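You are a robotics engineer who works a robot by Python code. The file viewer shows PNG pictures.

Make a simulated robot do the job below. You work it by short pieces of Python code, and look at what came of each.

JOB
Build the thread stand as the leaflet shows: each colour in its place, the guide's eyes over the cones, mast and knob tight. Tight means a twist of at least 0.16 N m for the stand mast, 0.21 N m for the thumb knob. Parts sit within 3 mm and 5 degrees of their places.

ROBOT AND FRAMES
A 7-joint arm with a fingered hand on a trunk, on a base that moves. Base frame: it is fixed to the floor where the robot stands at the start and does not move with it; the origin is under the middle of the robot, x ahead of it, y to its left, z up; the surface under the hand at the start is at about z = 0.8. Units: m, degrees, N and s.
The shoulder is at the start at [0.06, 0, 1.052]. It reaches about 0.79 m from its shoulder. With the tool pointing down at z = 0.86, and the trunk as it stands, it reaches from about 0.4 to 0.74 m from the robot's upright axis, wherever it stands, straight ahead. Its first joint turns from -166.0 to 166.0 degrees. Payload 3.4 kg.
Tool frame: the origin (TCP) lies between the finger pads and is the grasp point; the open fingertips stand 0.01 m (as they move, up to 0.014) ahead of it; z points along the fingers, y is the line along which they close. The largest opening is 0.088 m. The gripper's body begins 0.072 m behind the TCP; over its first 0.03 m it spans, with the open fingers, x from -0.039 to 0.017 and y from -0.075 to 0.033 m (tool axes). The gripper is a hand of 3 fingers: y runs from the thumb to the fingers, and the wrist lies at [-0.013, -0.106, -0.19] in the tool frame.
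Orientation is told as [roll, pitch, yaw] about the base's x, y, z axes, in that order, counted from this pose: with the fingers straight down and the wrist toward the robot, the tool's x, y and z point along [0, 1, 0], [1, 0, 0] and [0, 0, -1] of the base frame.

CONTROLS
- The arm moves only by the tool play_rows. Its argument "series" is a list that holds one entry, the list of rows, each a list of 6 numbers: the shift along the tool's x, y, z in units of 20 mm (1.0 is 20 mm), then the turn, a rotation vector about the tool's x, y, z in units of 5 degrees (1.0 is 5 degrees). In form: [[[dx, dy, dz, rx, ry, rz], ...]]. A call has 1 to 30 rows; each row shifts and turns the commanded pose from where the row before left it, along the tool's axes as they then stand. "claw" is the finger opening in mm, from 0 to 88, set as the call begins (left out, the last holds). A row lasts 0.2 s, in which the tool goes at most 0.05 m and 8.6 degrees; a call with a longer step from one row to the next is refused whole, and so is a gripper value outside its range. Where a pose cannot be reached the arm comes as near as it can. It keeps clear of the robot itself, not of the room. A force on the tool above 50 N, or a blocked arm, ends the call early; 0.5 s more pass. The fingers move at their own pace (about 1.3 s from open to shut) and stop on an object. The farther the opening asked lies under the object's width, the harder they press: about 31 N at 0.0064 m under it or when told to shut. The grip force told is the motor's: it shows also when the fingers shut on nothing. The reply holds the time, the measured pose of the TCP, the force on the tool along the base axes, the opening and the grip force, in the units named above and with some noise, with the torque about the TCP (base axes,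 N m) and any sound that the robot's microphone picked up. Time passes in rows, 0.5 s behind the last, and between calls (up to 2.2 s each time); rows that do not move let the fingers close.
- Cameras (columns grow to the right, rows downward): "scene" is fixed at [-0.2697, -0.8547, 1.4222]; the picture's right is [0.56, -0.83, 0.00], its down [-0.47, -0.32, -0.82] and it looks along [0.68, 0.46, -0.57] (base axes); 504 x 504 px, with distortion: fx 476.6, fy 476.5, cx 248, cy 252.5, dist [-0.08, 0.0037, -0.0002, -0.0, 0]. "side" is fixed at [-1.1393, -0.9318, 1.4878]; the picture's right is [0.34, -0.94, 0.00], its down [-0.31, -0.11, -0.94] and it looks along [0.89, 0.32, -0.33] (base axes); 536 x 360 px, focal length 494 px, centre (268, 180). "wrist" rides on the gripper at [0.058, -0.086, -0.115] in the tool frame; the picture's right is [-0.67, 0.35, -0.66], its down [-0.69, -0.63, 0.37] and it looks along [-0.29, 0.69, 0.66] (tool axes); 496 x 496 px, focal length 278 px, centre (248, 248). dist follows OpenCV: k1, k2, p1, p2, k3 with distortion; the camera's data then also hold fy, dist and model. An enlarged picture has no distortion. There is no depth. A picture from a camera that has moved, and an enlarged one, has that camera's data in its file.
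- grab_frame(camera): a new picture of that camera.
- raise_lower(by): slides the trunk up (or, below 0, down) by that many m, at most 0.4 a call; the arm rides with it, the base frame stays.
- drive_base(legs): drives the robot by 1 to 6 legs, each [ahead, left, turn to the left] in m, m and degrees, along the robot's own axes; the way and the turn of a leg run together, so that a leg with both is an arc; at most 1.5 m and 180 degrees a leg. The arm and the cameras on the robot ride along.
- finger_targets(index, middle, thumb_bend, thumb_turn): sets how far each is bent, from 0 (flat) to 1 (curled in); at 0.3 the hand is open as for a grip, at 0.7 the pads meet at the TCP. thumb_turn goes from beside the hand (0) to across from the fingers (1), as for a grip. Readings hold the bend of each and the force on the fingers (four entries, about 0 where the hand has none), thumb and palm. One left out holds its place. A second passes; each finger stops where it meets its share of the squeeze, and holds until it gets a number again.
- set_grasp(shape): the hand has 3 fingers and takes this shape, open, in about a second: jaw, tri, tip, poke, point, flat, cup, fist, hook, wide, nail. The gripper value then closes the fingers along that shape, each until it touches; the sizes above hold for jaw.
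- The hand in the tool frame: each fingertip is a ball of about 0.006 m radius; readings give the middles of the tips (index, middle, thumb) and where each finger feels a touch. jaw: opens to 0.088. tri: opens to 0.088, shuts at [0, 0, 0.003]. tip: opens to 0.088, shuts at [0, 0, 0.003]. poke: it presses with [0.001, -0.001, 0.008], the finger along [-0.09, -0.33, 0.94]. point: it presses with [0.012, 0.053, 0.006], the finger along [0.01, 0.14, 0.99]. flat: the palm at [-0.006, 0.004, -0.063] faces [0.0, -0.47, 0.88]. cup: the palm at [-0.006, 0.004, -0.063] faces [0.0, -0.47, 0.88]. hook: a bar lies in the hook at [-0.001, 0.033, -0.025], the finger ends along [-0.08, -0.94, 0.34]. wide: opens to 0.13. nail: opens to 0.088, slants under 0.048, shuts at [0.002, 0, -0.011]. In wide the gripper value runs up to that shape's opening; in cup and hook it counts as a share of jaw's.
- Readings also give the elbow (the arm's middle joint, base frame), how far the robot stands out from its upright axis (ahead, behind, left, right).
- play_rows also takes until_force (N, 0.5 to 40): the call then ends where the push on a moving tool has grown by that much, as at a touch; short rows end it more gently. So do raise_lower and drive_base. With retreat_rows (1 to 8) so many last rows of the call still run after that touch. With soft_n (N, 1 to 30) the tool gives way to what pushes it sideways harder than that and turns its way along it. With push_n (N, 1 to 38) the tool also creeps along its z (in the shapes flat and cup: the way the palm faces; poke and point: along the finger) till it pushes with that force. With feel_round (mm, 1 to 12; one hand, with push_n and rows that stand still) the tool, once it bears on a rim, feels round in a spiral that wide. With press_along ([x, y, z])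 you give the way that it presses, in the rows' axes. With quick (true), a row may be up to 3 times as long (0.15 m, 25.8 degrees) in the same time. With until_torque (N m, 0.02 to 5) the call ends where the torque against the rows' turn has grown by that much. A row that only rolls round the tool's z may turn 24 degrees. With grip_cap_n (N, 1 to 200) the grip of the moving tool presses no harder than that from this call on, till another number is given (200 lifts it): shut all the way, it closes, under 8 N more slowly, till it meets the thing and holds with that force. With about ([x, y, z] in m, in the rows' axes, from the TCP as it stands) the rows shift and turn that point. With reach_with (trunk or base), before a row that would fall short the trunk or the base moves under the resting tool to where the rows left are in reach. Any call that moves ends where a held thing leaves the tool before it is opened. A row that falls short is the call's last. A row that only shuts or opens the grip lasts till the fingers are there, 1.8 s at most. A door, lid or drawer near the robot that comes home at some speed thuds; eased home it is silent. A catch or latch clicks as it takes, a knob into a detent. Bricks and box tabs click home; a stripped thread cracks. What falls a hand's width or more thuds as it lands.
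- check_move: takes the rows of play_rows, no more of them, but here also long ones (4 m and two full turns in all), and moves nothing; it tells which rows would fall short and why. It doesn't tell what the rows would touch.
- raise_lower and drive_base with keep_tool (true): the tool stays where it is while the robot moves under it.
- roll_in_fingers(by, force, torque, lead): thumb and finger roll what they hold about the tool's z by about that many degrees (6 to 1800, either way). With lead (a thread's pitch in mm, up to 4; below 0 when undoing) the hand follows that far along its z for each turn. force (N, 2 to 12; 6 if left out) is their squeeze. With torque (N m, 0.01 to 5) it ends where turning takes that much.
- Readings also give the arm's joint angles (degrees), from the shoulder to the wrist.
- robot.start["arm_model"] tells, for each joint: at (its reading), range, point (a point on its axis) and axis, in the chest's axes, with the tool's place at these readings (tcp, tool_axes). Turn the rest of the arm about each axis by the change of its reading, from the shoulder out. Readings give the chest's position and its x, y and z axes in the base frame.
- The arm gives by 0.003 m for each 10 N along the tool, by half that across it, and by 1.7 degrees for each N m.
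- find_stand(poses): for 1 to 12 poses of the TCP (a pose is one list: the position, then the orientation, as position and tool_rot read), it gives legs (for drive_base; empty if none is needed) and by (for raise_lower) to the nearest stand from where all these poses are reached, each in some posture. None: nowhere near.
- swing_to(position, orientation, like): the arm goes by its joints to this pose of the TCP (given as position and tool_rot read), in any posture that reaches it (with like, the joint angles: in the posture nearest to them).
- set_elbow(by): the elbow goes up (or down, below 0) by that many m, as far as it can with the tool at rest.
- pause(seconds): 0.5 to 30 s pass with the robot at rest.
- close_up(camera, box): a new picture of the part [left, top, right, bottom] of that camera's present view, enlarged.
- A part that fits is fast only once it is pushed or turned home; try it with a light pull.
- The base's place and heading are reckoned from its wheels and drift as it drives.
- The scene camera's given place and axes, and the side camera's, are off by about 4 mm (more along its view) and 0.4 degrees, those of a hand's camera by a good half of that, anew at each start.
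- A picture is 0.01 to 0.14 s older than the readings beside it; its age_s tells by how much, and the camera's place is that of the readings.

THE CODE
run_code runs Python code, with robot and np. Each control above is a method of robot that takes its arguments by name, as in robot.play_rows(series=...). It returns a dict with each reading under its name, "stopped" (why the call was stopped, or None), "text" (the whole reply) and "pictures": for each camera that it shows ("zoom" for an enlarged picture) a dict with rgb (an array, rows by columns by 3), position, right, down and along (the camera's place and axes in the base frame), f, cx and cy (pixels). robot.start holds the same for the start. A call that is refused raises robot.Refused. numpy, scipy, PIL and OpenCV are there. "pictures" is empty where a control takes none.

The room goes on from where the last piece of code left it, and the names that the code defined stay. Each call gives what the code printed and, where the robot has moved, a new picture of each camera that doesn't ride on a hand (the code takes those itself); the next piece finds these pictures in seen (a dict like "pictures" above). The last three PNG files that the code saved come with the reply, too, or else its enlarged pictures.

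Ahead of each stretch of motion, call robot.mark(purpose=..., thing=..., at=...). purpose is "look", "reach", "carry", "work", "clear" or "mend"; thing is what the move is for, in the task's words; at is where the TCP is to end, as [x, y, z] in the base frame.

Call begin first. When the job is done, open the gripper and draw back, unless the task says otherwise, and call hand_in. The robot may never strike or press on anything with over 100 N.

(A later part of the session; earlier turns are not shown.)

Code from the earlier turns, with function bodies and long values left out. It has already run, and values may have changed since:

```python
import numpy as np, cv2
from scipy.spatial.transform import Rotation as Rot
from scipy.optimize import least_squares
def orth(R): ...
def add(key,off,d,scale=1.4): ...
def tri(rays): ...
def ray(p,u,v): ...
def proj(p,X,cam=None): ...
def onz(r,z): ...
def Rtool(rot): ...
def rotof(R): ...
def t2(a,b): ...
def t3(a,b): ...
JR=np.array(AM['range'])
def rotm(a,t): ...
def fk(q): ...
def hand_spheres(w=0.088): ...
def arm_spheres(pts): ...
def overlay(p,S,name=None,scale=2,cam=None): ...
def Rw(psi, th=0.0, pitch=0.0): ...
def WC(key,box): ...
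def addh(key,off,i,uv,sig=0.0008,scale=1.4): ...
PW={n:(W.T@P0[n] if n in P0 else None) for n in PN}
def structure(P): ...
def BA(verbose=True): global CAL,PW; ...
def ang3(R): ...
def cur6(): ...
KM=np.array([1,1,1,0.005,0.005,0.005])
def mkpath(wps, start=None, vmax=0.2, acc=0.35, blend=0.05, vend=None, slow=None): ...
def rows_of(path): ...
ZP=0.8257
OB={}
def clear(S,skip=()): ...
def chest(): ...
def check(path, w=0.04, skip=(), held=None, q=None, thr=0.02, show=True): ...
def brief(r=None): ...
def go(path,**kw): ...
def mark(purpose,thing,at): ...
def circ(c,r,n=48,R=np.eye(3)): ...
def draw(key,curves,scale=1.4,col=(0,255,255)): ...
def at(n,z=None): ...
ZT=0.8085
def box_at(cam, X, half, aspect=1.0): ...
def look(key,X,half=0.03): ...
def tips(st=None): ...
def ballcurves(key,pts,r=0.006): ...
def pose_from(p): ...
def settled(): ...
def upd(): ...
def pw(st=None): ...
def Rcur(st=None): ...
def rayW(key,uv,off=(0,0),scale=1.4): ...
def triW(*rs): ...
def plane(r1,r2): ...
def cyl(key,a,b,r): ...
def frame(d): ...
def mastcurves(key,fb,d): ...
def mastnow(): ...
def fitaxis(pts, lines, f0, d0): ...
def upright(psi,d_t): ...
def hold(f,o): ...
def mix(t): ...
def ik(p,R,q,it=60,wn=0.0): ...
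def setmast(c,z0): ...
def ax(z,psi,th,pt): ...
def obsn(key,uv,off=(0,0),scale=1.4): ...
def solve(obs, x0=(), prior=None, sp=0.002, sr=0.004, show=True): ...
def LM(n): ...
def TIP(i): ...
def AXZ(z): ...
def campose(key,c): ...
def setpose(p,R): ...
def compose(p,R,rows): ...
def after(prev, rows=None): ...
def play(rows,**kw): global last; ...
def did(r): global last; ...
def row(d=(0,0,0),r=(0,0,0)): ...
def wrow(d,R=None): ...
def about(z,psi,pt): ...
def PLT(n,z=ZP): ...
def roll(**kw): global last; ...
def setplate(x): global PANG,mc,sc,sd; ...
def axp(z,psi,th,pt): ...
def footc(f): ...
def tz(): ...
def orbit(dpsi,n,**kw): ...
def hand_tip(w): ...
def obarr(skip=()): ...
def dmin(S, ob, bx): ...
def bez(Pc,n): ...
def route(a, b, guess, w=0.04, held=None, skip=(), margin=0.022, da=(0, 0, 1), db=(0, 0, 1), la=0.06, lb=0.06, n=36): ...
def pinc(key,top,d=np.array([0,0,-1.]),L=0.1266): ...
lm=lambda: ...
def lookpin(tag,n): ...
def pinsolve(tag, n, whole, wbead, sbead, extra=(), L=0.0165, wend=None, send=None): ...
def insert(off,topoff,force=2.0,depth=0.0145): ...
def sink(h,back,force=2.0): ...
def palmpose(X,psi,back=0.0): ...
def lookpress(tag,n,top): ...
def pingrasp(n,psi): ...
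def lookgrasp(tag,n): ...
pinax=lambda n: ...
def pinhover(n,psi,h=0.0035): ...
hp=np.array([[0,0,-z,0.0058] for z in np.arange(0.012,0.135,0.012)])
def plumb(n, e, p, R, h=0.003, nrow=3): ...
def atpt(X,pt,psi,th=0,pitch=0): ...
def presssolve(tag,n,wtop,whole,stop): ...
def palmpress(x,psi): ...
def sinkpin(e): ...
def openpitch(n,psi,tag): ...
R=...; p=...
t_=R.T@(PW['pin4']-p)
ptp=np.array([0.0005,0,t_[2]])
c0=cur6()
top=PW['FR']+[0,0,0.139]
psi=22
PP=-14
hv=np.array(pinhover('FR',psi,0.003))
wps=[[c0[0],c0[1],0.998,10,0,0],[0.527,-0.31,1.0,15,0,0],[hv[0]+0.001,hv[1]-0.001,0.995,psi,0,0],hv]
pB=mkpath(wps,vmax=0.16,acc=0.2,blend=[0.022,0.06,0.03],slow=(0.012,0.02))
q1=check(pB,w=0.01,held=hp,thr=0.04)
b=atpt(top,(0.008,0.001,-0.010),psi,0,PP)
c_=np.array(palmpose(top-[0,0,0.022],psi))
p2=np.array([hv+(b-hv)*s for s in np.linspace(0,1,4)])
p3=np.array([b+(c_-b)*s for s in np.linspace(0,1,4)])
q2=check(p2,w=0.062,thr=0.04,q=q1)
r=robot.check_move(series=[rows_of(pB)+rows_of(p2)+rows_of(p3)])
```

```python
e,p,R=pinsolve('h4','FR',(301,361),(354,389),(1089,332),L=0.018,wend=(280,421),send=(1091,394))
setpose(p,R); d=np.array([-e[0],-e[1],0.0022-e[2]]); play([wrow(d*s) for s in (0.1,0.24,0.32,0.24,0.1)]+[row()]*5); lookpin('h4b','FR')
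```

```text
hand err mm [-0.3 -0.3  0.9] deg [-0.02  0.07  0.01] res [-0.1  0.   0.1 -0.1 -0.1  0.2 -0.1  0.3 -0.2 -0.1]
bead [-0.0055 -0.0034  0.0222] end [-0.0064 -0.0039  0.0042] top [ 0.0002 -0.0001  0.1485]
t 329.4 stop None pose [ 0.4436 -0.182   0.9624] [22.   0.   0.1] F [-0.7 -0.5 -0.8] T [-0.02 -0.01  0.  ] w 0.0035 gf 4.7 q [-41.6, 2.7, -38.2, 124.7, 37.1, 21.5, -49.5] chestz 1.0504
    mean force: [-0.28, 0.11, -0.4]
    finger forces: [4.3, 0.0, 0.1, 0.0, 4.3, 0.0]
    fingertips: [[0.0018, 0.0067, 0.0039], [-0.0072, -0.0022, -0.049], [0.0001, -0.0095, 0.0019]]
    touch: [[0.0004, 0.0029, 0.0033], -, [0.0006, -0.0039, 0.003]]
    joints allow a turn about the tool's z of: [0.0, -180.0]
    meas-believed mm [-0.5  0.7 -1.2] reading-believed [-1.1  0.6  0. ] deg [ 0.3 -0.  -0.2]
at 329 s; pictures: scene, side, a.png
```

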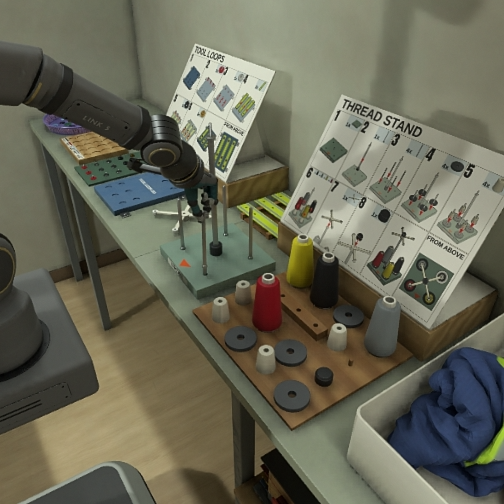

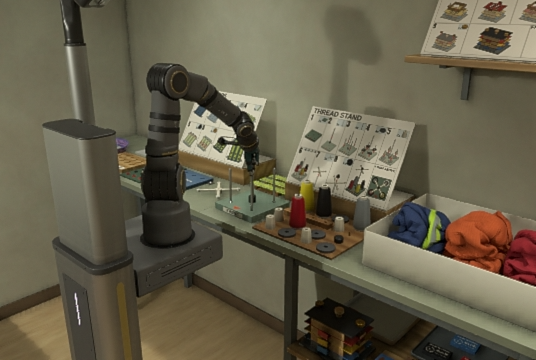

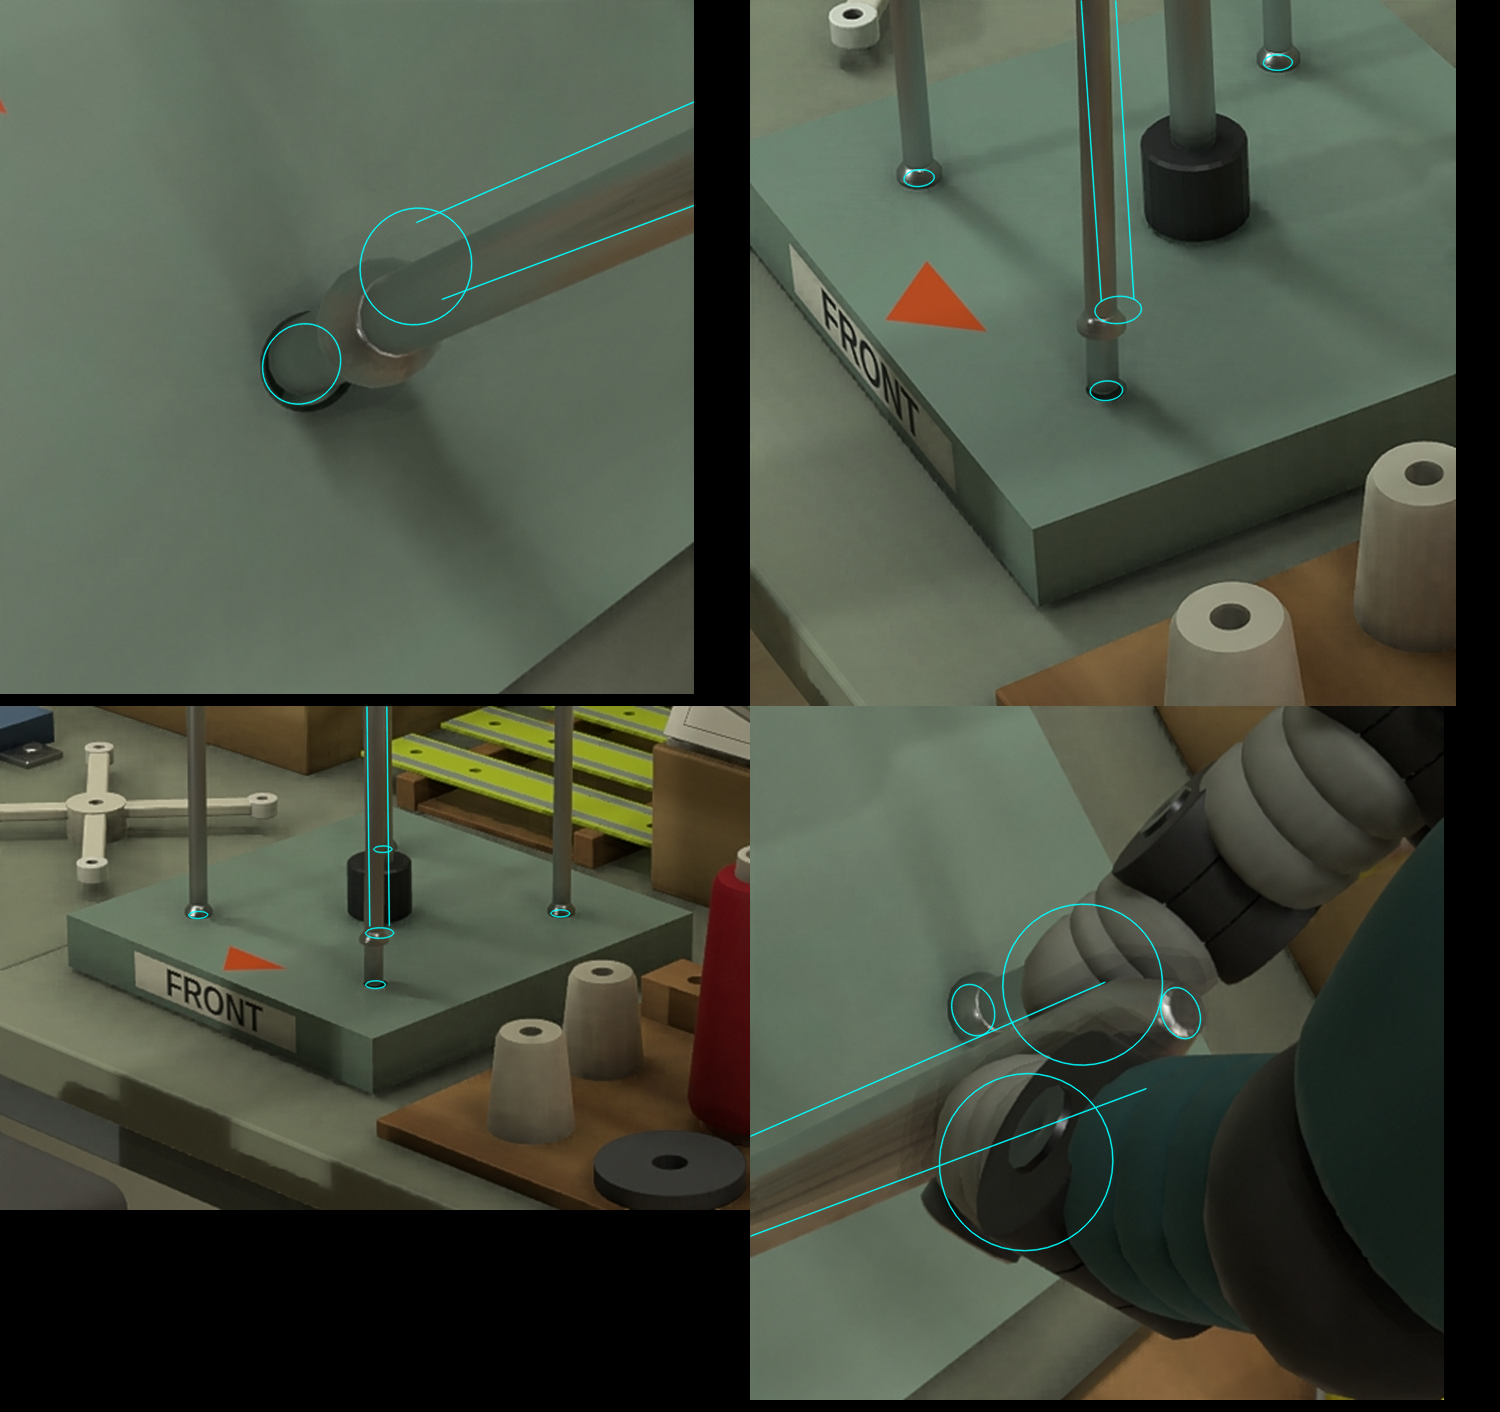

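```python
e,p,R=pinsolve('h4b','FR',(307,362),(378,323),(1102,327),L=0.018,wend=(307,356),send=(1103,383))
setpose(p,R); d=np.array([-e[0],-e[1],0]); back=PW['FR']-(p+R@ptp)-d; back[2]=0; z0=pw()[2]
play([wrow(d/2+[0,0,-0.0004])]*2+[wrow([0,0,-(e[2]+0.0028-0.0008)/3])]*3+[wrow(back/4+[0,0,-0.0028/4])]*4,until_force=3.0); print('down',(z0-pw()[2])*1000,'of',(e[2]+0.0056)*1000)
lookpin('h4c','FR')
```

```text
hand err mm [-0.3  0.  -0.5] deg [ 0.03  0.   -0.  ] res [-0.   0.   0.1 -0.  -0.  -0.2 -0.3  0.1  0.1  0.9]
bead [0.0005 0.0011 0.019 ] end [-0.0004  0.0007  0.001 ] top [0.0063 0.0038 0.1459]
t 331.6 stop None pose [ 0.437  -0.1858  0.9552] [22.   0.   0.1] F [ 0.6 -0.2  1.1] T [ 0.06 -0.03 -0.03] w 0.0037 gf 5.3 q [-40.9, 2.1, -38.0, 126.4, 39.2, 20.5, -52.4] chestz 1.0505
    finger forces: [4.7, 0.0, 0.1, 0.0, 4.6, 0.0]
    fingertips: [[0.0018, 0.0067, 0.0039], [-0.0072, -0.0022, -0.049], [0.0001, -0.0095, 0.0019]]
    touch: [[0.0012, 0.003, 0.0038], -, [0.0011, -0.0043, 0.0013]]
    joints allow a turn about the tool's z of: [0.0, -180.0]
    meas-believed mm [-1.   0.5  1.8] reading-believed [-0.4  1.8  0.7] deg [ 0.3  0.  -0.2]
down 6.61794873705801 of 6.617948737057961
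at 332 s; pictures: scene, side, a.png
```

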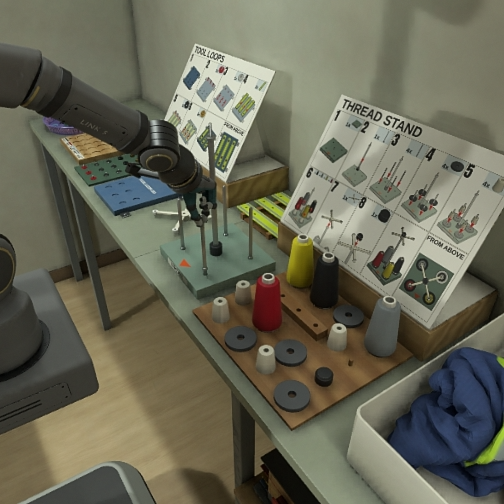

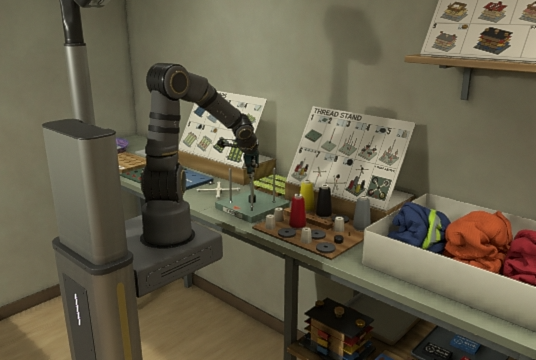

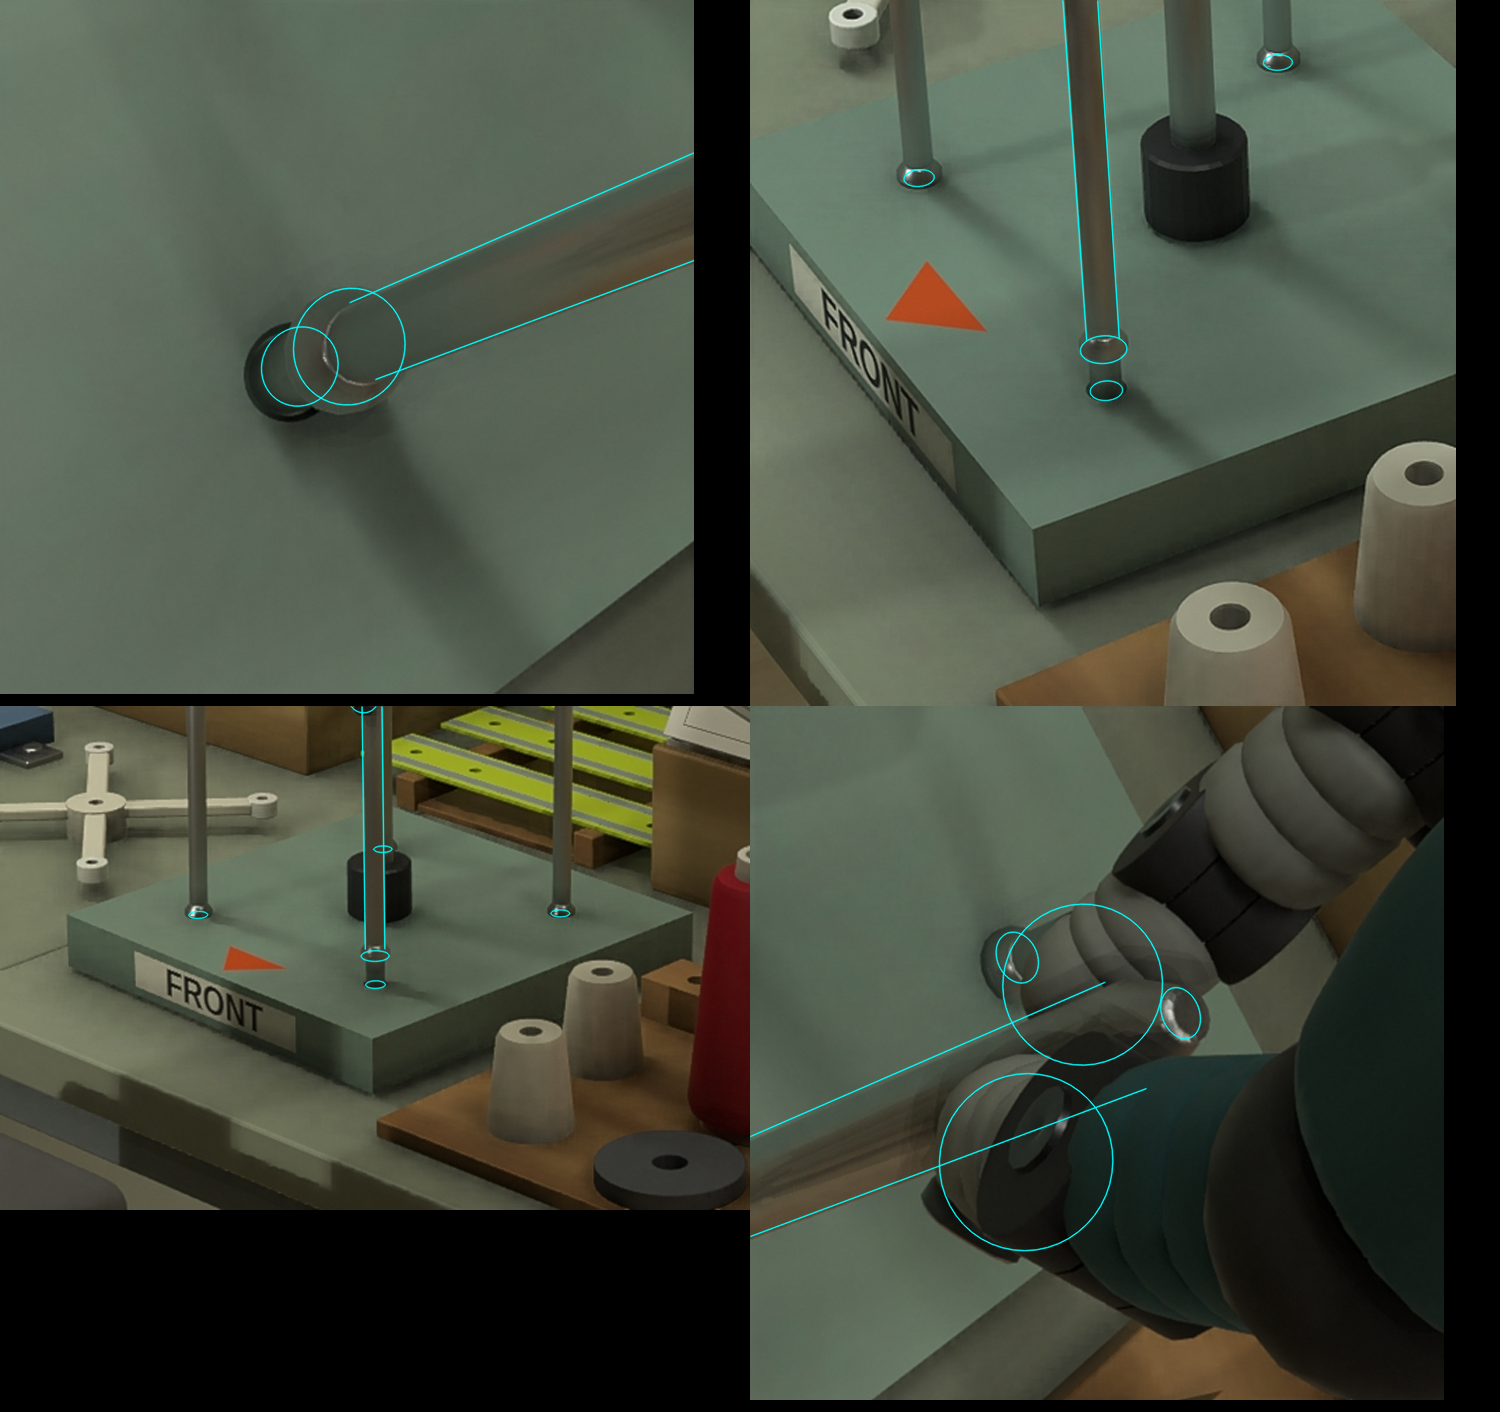

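```python
def openpitch(n,psi,tag,w=66):
    top=PW[n]+[0,0,0.1394]; a=cur6(); b=atpt(top,(0.0075,0.001,-0.012),psi,0,PP)
    pB=np.array([a,a]+[a+(b-a)*s for s in (0.1,0.35,0.65,0.9,1)])
    mark('work','pin',palmpose(top-[0,0,0.016],psi)); go(pB,claw=w); lookpress(tag,n,top)
openpitch('FR',22,'p4',62)
```

```text
t 334.5 stop None pose [ 0.4414 -0.1916  0.9532] [ 22.   0. -14.] F [-0.2 -0.4  0. ] T [-0.03  0.01  0.03] w 0.0617 gf 0.0 q [-37.2, -0.5, -38.3, 136.6, 104.1, 18.9, -120.4] chestz 1.0504
    finger forces: [0.1, 0.0, 0.0, 0.0, 0.0, 0.0]
    fingertips: [[0.0005, 0.037, 0.0027], [-0.007, -0.0034, -0.0404], [0.0, -0.0386, 0.0031]]
    joints allow a turn about the tool's z of: [0.0, -200.0]
    meas-believed mm [-1.3 -0.2  0.2] reading-believed [-0.8 -0.3  0.3] deg [ 0.5  0.2 -0.2]
at 335 s; pictures: scene, side, a.png
```

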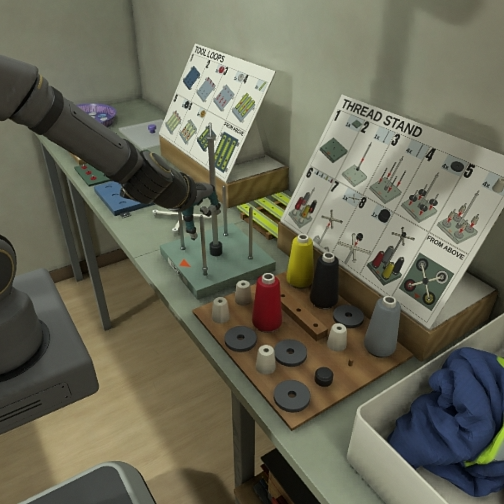

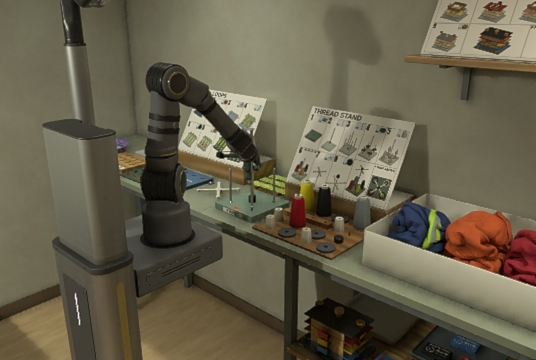

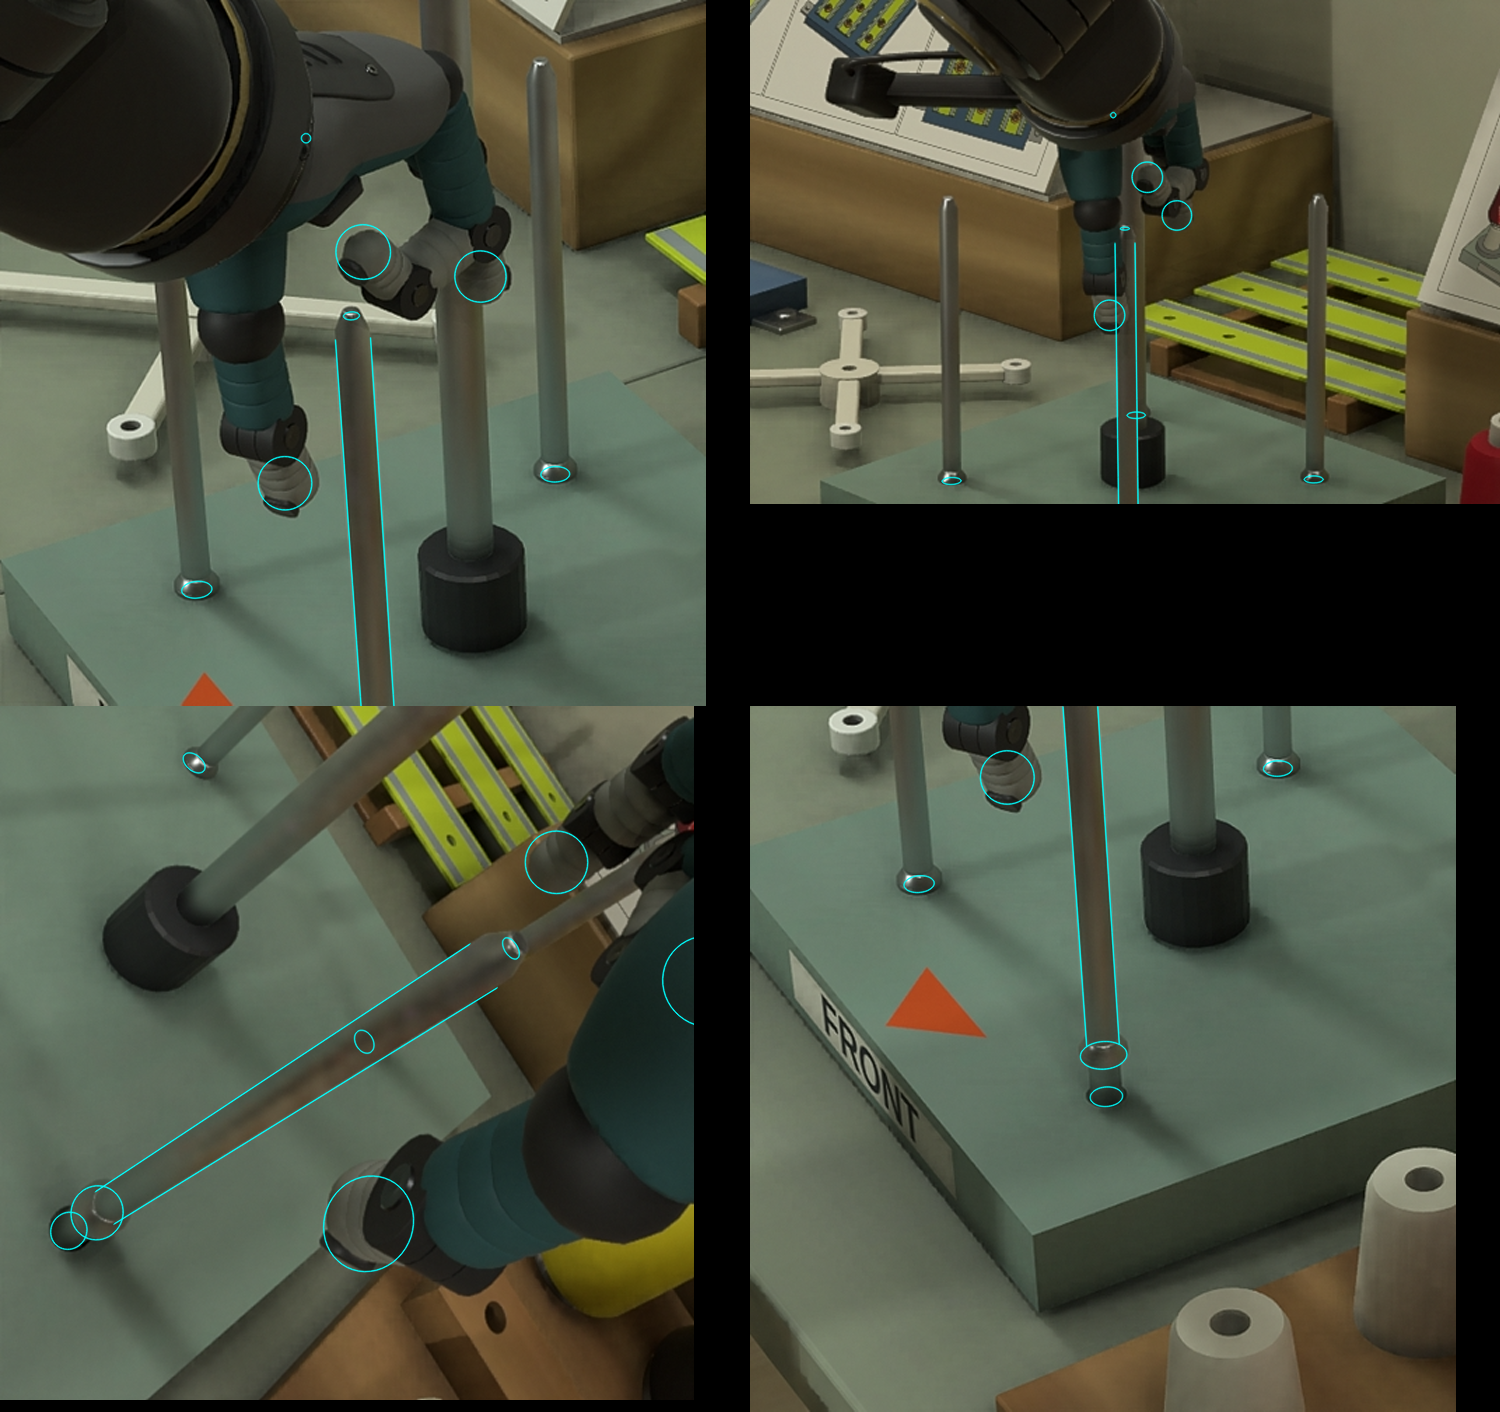

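```python
x,p,R=presssolve('p4','FR',(517,943),(71,1229),(351,312)); setpose(p,R)
x[:2]=(x[:2]+PW['FR'][:2])/2
palmpress(x,22); lookpress('p4b','FR',PW['FR']+[0,0,0.1286])
```

```text
hand err mm [-0.3  0.1 -0.4] deg [-0.05  0.01  0.  ] res [-0.  -0.   0.   0.1  0.   0. ]
top-hole [0.0001 0.0003 0.1402] in tool [ 0.0075  0.0017 -0.013 ]
t 336.1 stop None pose [ 0.452  -0.1866  0.9053] [ 22.   0. -14.] F [ 0.   1.4 -0.2] T [-0.04 -0.03 -0.01] w 0.0617 gf 0.0 q [-40.6, 13.7, -42.0, 135.4, 123.6, 29.1, -134.6] chestz 1.0504
    finger forces: [0.0, 0.1, 0.0, 0.0, 0.1, 0.1]
    fingertips: [[0.0005, 0.037, 0.0027], [-0.007, -0.0034, -0.0404], [0.0, -0.0386, 0.0031]]
    joints allow a turn about the tool's z of: [20.0, -200.0]
    meas-believed mm [0.8 2.1 0.8] reading-believed [-0.3  1.2  0.2] deg [ 0.5  0.2 -0.1]
t 338.3 stop None pose [ 0.452  -0.1866  0.8783] [ 22.   0. -14.] F [ 0.6  0.4 13.7] T [-0.02  0.24  0.02] w 0.0617 gf 0.0 q [-40.1, 19.6, -41.5, 135.2, 129.1, 33.8, -137.8] chestz 1.0525
    finger forces: [0.1, 0.0, 0.0, 0.0, 0.0, 13.4]
    fingertips: [[0.0005, 0.037, 0.0027], [-0.007, -0.0034, -0.0404], [0.0, -0.0386, 0.0031]]
    joints allow a turn about the tool's z of: [360.0, -210.0]
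    heard: snap
    meas-believed mm [-0.2  0.7  6.9] reading-believed [0.7 1.9 6.7] deg [ 0.6  0.2 -0.1]
down 27.0 snap
at 338 s; pictures: scene, side, a.png
```

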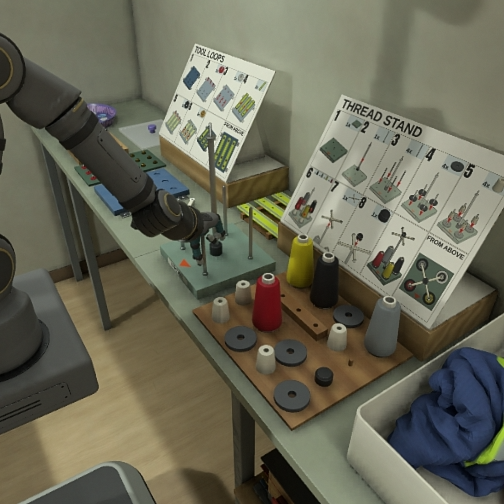

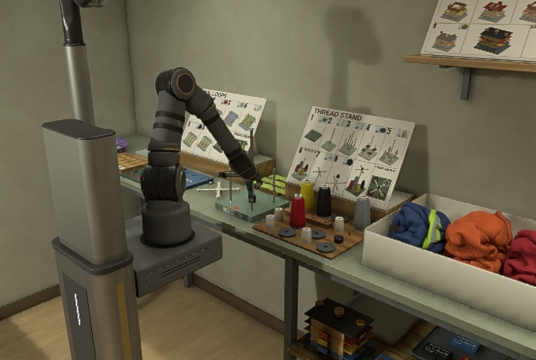

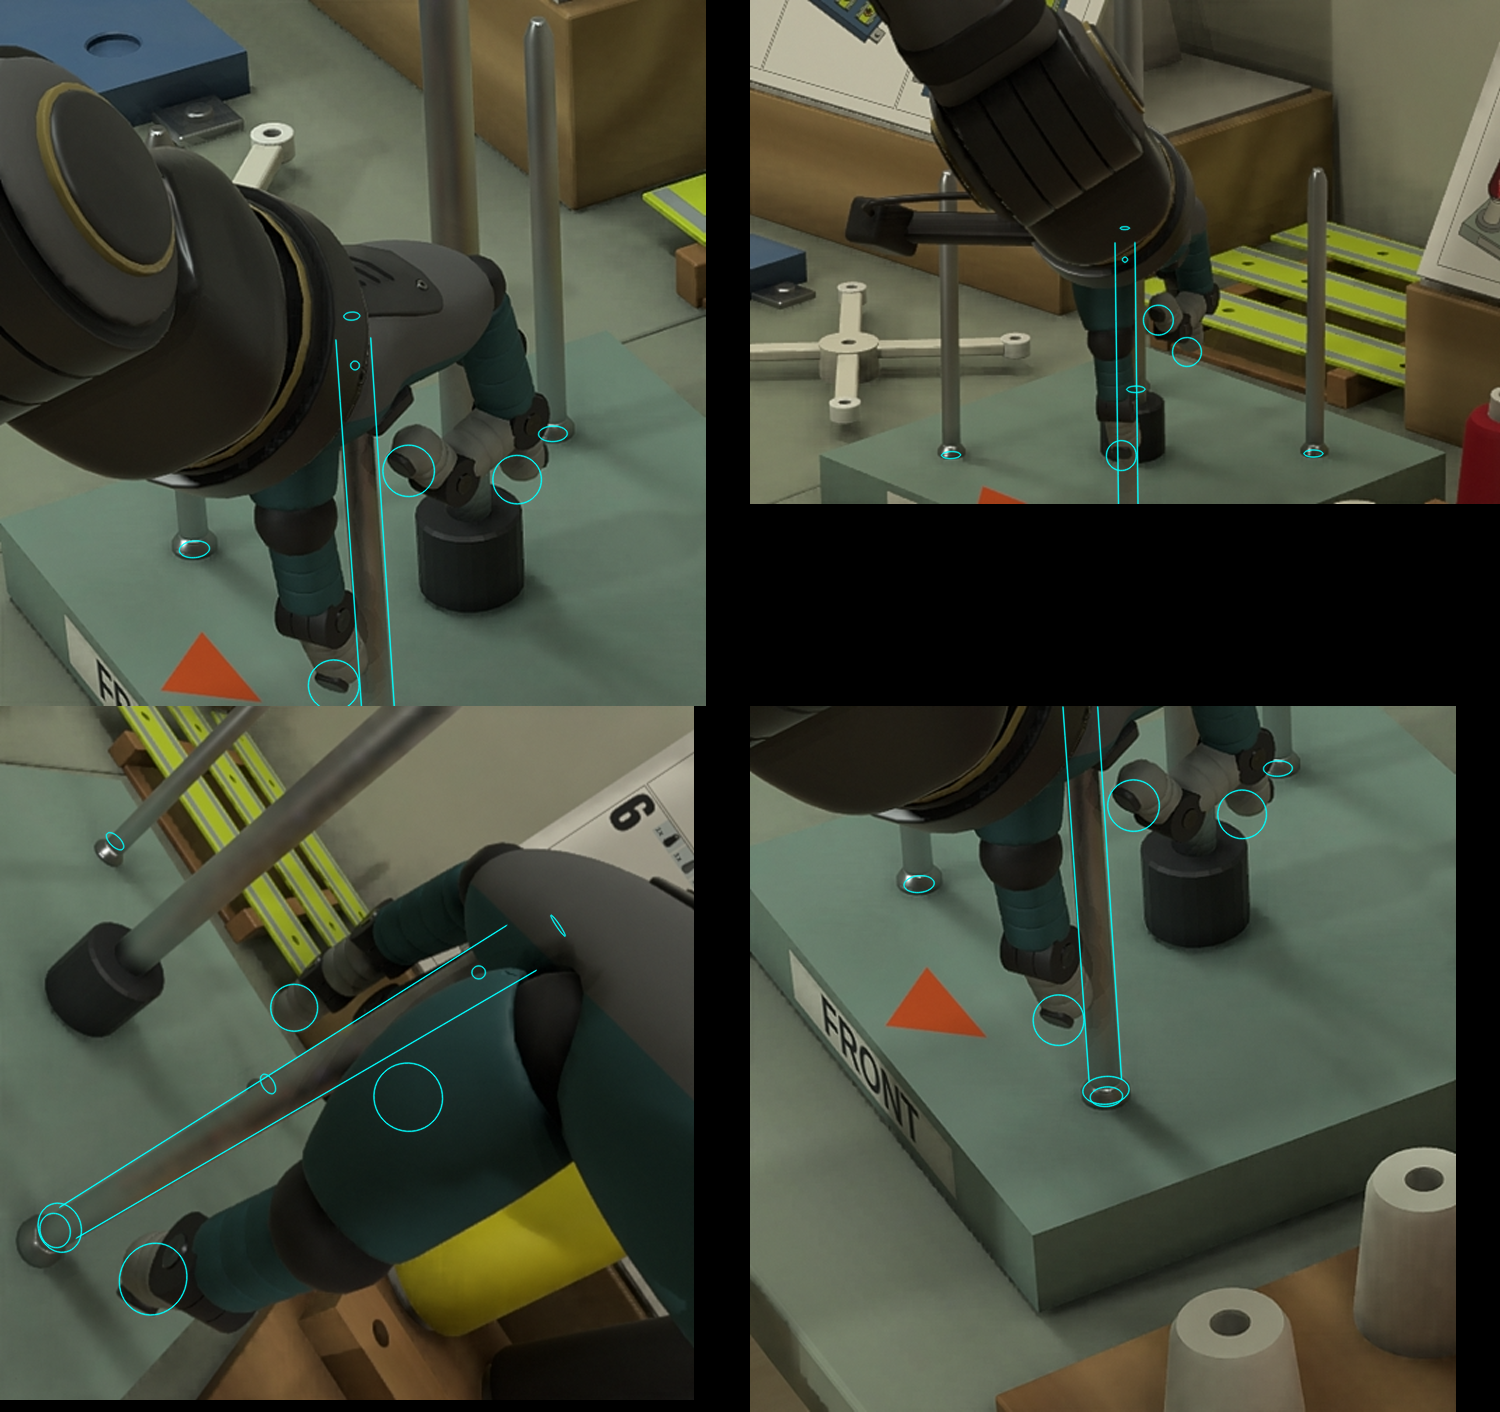

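```python
OB['pFR']=(PW['FR'][0],PW['FR'][1],0.8257,0.954,0.004,0.004)
print(KM)
```

```text
[1.    1.    1.    0.005 0.005 0.005]
at 338 s; pictures: none, as the robot has not moved
```

```python
_hs=hand_spheres; SHAPE='tip'
def hand_spheres(w=0.088):
    S=_hs(w)
    if SHAPE!='tip': return S
    h=w/2+0.006; k=(0.088-w)/0.088; out=[]
    def cap(a,b,r):
        a=np.array(a);b=np.array(b); n=max(2,int(np.linalg.norm(a-b)/r*1.5)+1)
        for s in np.linspace(0,1,n): out.append([*(a+(b-a)*s),r])
    keep=S[~((S[:,3]<0.0095)&(S[:,1]>0))]
    cap([0.005,0.022,-0.062],[0.004,0.048-0.02*k,-0.034],0.009); cap([0.004,0.048-0.02*k,-0.034],[0.002,h+0.002+0.012*k,-0.014],0.008); cap([0.002,h+0.002+0.012*k,-0.014],[0,h,0.003],0.0065)
    cap([-0.016,0.022,-0.062],[-0.012,0.034,-0.032],0.009); cap([-0.012,0.034,-0.032],[-0.008,0.011,-0.026],0.008); cap([-0.008,0.011,-0.026],[-0.007,-0.003,-0.040],0.0068)
    return np.r_[keep,out]
def ikup(x,q=None,sw=0):
    cp,cR=chest(); R=Rw(*x[3:]); pt,Rt=cR.T@(np.array(x[:3])-cp),cR.T@R
    def res(q):
        p,Rq,P,A=fk(q); s,e,w=P[1],P[3],P[5]; n=np.cross([0,0,1],w-s); n/=np.linalg.norm(n)
        return np.r_[(p-pt)*100,Rot.from_matrix(Rq@Rt.T).as_rotvec()*10,((e-s)@n-sw)*10]
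    best=None
    for q5 in (-90,0,90):
        s=least_squares(res,np.array([0,25,0,110,q5,35,-q5],float),bounds=(np.r_[JR[:5,0],0,-260],np.r_[JR[:6,1],260]))
        if best is None or s.cost<best.cost-1e-6: best=s
        if best.cost<1e-8: break
    return best.x,best.cost
def posecl(x,w,skip=(),q=None,n=3):
    R=Rw(*x[3:]); H=hand_spheres(w); S=np.c_[H[:,:3]@R.T+x[:3],H[:,3]]
    if q is not None:
        cp,cR=chest(); S=np.r_[S,arm_spheres(fk(q)[2]@cR.T+cp)]
    c=clear(S,skip); return [(k,round(v*1000)) for k,v in sorted(c.items(),key=lambda t:t[1])[:n]]
GC=np.array([0,-0.0007,0.003])
def padpose(uv,z,psi,th): return atpt([uv[0],uv[1],z],GC,psi,th,0)
for n in('padA','padB','padC','padD'):
    print(n)
    for psi in range(-120,91,15):
        x=padpose(PW[n],ZT+0.007,psi,25); c=posecl(x,0.068,(n,'tray','table'))
        if c[0][1]>0: q,e=ikup(x); print('  ',psi,posecl(x,0.068,(n,'tray','table'),q),np.round(q).astype(int),round(e,3))
for n in('FL','BL','BR','FR'):
    print(n)
    for psi in range(-135,121,15):
        x=padpose(PW[n],ZP+0.007,psi,25); c=posecl(x,0.068,('plate','table'))
        if c[0][1]>0: q,e=ikup(x); print('  ',psi,posecl(x,0.068,('plate','table'),q),np.round(q).astype(int),round(e,3))
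```

```text
padA
   -120 [('adA', 16), ('red', 17), ('adC', 24)] [ -4  34   0 120 -62  51 184] 0.0
   -105 [('adA', 13), ('adC', 16), ('red', 27)] [ -2  30   0 129 -80  43 186] 0.0
   -90 [('adC', 9), ('adA', 11), ('padB', 30)] [   2   27    0  136 -102   37  192] 0.0
   -75 [('adC', 9), ('adA', 14), ('padB', 22)] [   9   25    0  140 -130   32  201] 0.0
   -60 [('adC', 12), ('padB', 17), ('adA', 22)] [  17   24    0  142 -161   30  211] 0.0
   -45 [('adC', 11), ('padB', 16), ('red', 17)] [  23   24   -2  141  164   29 -135] 0.002
   -30 [('red', 7), ('adC', 12), ('padB', 20)] [  32   26    0  136  134   30 -124] 0.0
padB
   -90 [('adC', 9), ('red', 12), ('knob', 13)] [  15   34    0  120 -103   31  180] 0.0
   -75 [('adC', 9), ('knob', 10), ('red', 17)] [  21   32    0  123 -133   24  192] 0.0
   -60 [('adC', 9), ('knob', 13), ('padA', 19)] [  34   32    7  124 -164   20  202] 0.018
   -45 [('adC', 2), ('knob', 16), ('padA', 20)] [  33   34    0  121  144   21 -121] 0.0
   30 [('adC', 4), ('holder', 11), ('adD', 23)] [ 41  59   0  72  47  68 -88] 0.0
   45 [('adC', 15), ('holder', 15), ('padC', 20)] [ 39  66   0  57  40  80 -91] 0.0
   60 [('red', 16), ('holder', 17), ('padC', 20)] [ 36  77   0  38  34  94 -94] 0.0
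   75 [('red', 8), ('knob', 21), ('holder', 22)] [  30   90  -30   14   59  110 -101] 0.09
   90 [('red', 5), ('gry', 10), ('knob', 17)] [  27   89  -26   14   47  112 -112] 0.635
padC
   -120 [('adC', 19), ('padB', 20), ('knob', 36)] [ 21  37   0 114 -78  41 174] 0.0
   -105 [('adC', 16), ('padB', 24), ('knob', 46)] [ 25  34   0 121 -99  33 180] 0.0
   -90 [('adC', 14), ('padB', 31), ('knob', 54)] [  31   32    0  125 -127   26  191] 0.0
   -75 [('adC', 17), ('padB', 40), ('knob', 45)] [  37   31    0  126 -164   21  209] 0.0
   -60 [('adC', 25), ('knob', 34), ('padB', 51)] [  44   32    0  124  154   21 -127] 0.0
   -45 [('knob', 24), ('adC', 35), ('bin', 59)] [  49   35    0  119  117   25 -107] 0.0
   -30 [('knob', 14), ('adC', 45), ('bin', 53)] [ 52  39   0 111  90  33 -95] 0.0
   -15 [('knob', 5), ('bin', 49), ('padB', 53)] [ 54  43   0 101  72  42 -90] 0.0
   90 [('adC', 8), ('bin', 9), ('padB', 25)] [  35   89  -30   14   45  115 -122] 0.567
padD
FL
   -135 [('pFL', 11), ('pBL', 57), ('ge41.0', 60)] [-38  61   0  63 -24  93 188] 0.0
   -120 [('pFL', 11), ('ge41.0', 55), ('mfoot', 55)] [-40  54   0  76 -32  83 182] 0.0
   -105 [('pFL', 11), ('mfoot', 45), ('ge41.0', 53)] [-42  48   0  88 -40  73 177] 0.0
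   -90 [('pFL', 11), ('mfoot', 34), ('mast', 43)] [-43  42   0  99 -49  62 174] 0.0
   -75 [('pFL', 11), ('mfoot', 25), ('mast', 33)] [-42  37   0 110 -61  52 173] 0.0
   -60 [('pFL', 11), ('mfoot', 15), ('mast', 24)] [-40  32   0 118 -77  42 174] 0.0
   -45 [('mfoot', 10), ('pFL', 11), ('mast', 18)] [-36  29   0 125 -97  33 178] 0.0
   -30 [('pFL', 11), ('mfoot', 11), ('mast', 17)] [ -30   26    0  129 -125   25  189] 0.0
   -15 [('pFL', 11), ('mfoot', 14), ('mast', 20)] [ -23   26    0  130 -163   20  208] 0.0
   0 [('pFL', 11), ('mfoot', 15), ('mast', 18)] [ -16   27    0  128  152   20 -126] 0.0
BL
   -135 [('mfoot', 10), ('pBL', 11), ('mast', 18)] [-37  89 -45  14  13 103 167] 1.211
   -120 [('pBL', 11), ('mfoot', 11), ('mast', 17)] [ -39   99 -124   14   85  107  150] 0.015
   -105 [('pBL', 11), ('mfoot', 14), ('mast', 20)] [-34  67   0  52 -41  81 161] 0.0
   -90 [('pBL', 11), ('mfoot', 15), ('mast', 18)] [-34  57   0  70 -49  66 158] 0.0
   75 [('pBL', 11), ('pBR', 12), ('mast', 20)] [ -7  88 -16  14  59  89 -68] 0.02
   90 [('pBR', 1), ('pBL', 11), ('leaf', 14)] [ -8  87 -17  14  57  91 -79] 1.249
BR
   -15 [('pBR', 11), ('pFR', 12), ('mast', 20)] [  -1   37    0  110  133   13 -106] 0.0
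   0 [('pFR', 1), ('pBR', 11), ('yel', 37)] [  4  40   0 104  95  22 -83] 0.0
   15 [('pBR', 11), ('pFR', 12), ('yel', 35)] [  7  44   0  95  75  34 -76] 0.0
   30 [('pBR', 11), ('yel', 12), ('pFR', 33)] [  8  50   0  84  62  46 -75] 0.0
FR
   -105 [('pFR', 11), ('pFL', 12), ('mast', 20)] [-30  37   0 108 -50  61 179] 0.0
   -90 [('pFL', 1), ('pFR', 11), ('tray', 28)] [-30  32   0 118 -62  51 178] 0.0
   -75 [('pFR', 11), ('pFL', 12), ('tray', 29)] [-28  28   0 126 -78  42 180] 0.0
   -60 [('pFR', 11), ('tray', 32), ('pFL', 33)] [ -23   24    0  133 -100   34  185] 0.0
   -45 [('pFR', 11), ('tray', 37), ('adB', 38)] [ -17   22    0  137 -128   28  194] 0.0
   -30 [('pFR', 11), ('adB', 37), ('tray', 44)] [  -9   22    0  139 -164   24  210] 0.0
   -15 [('pFR', 11), ('adB', 40), ('mfoot', 45)] [  -2   23    0  137  157   24 -131] 0.0
   0 [('pFR', 11), ('mfoot', 34), ('mast', 43)] [   5   25    0  132  122   27 -113] 0.0
   15 [('pFR', 11), ('mfoot', 25), ('mast', 33)] [   8   29    0  124   95   34 -102] 0.0
   30 [('pFR', 11), ('mfoot', 15), ('mast', 24)] [ 10  34   0 116  76  42 -96] 0.0
   45 [('mfoot', 10), ('pFR', 11), ('mast', 18)] [ 10  39   0 106  62  51 -94] 0.0
   60 [('pFR', 11), ('mfoot', 11), ('mast', 17)] [  9  44   0  95  51  61 -95] 0.0
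   75 [('pFR', 11), ('mfoot', 14), ('mast', 20)] [  7  50   0  85  43  71 -98] 0.0
   90 [('pFR', 11), ('mfoot', 15), ('mast', 18)] [   4   55    0   75   36   80 -102] 0.0
at 338 s; pictures: none, as the robot has not moved
```

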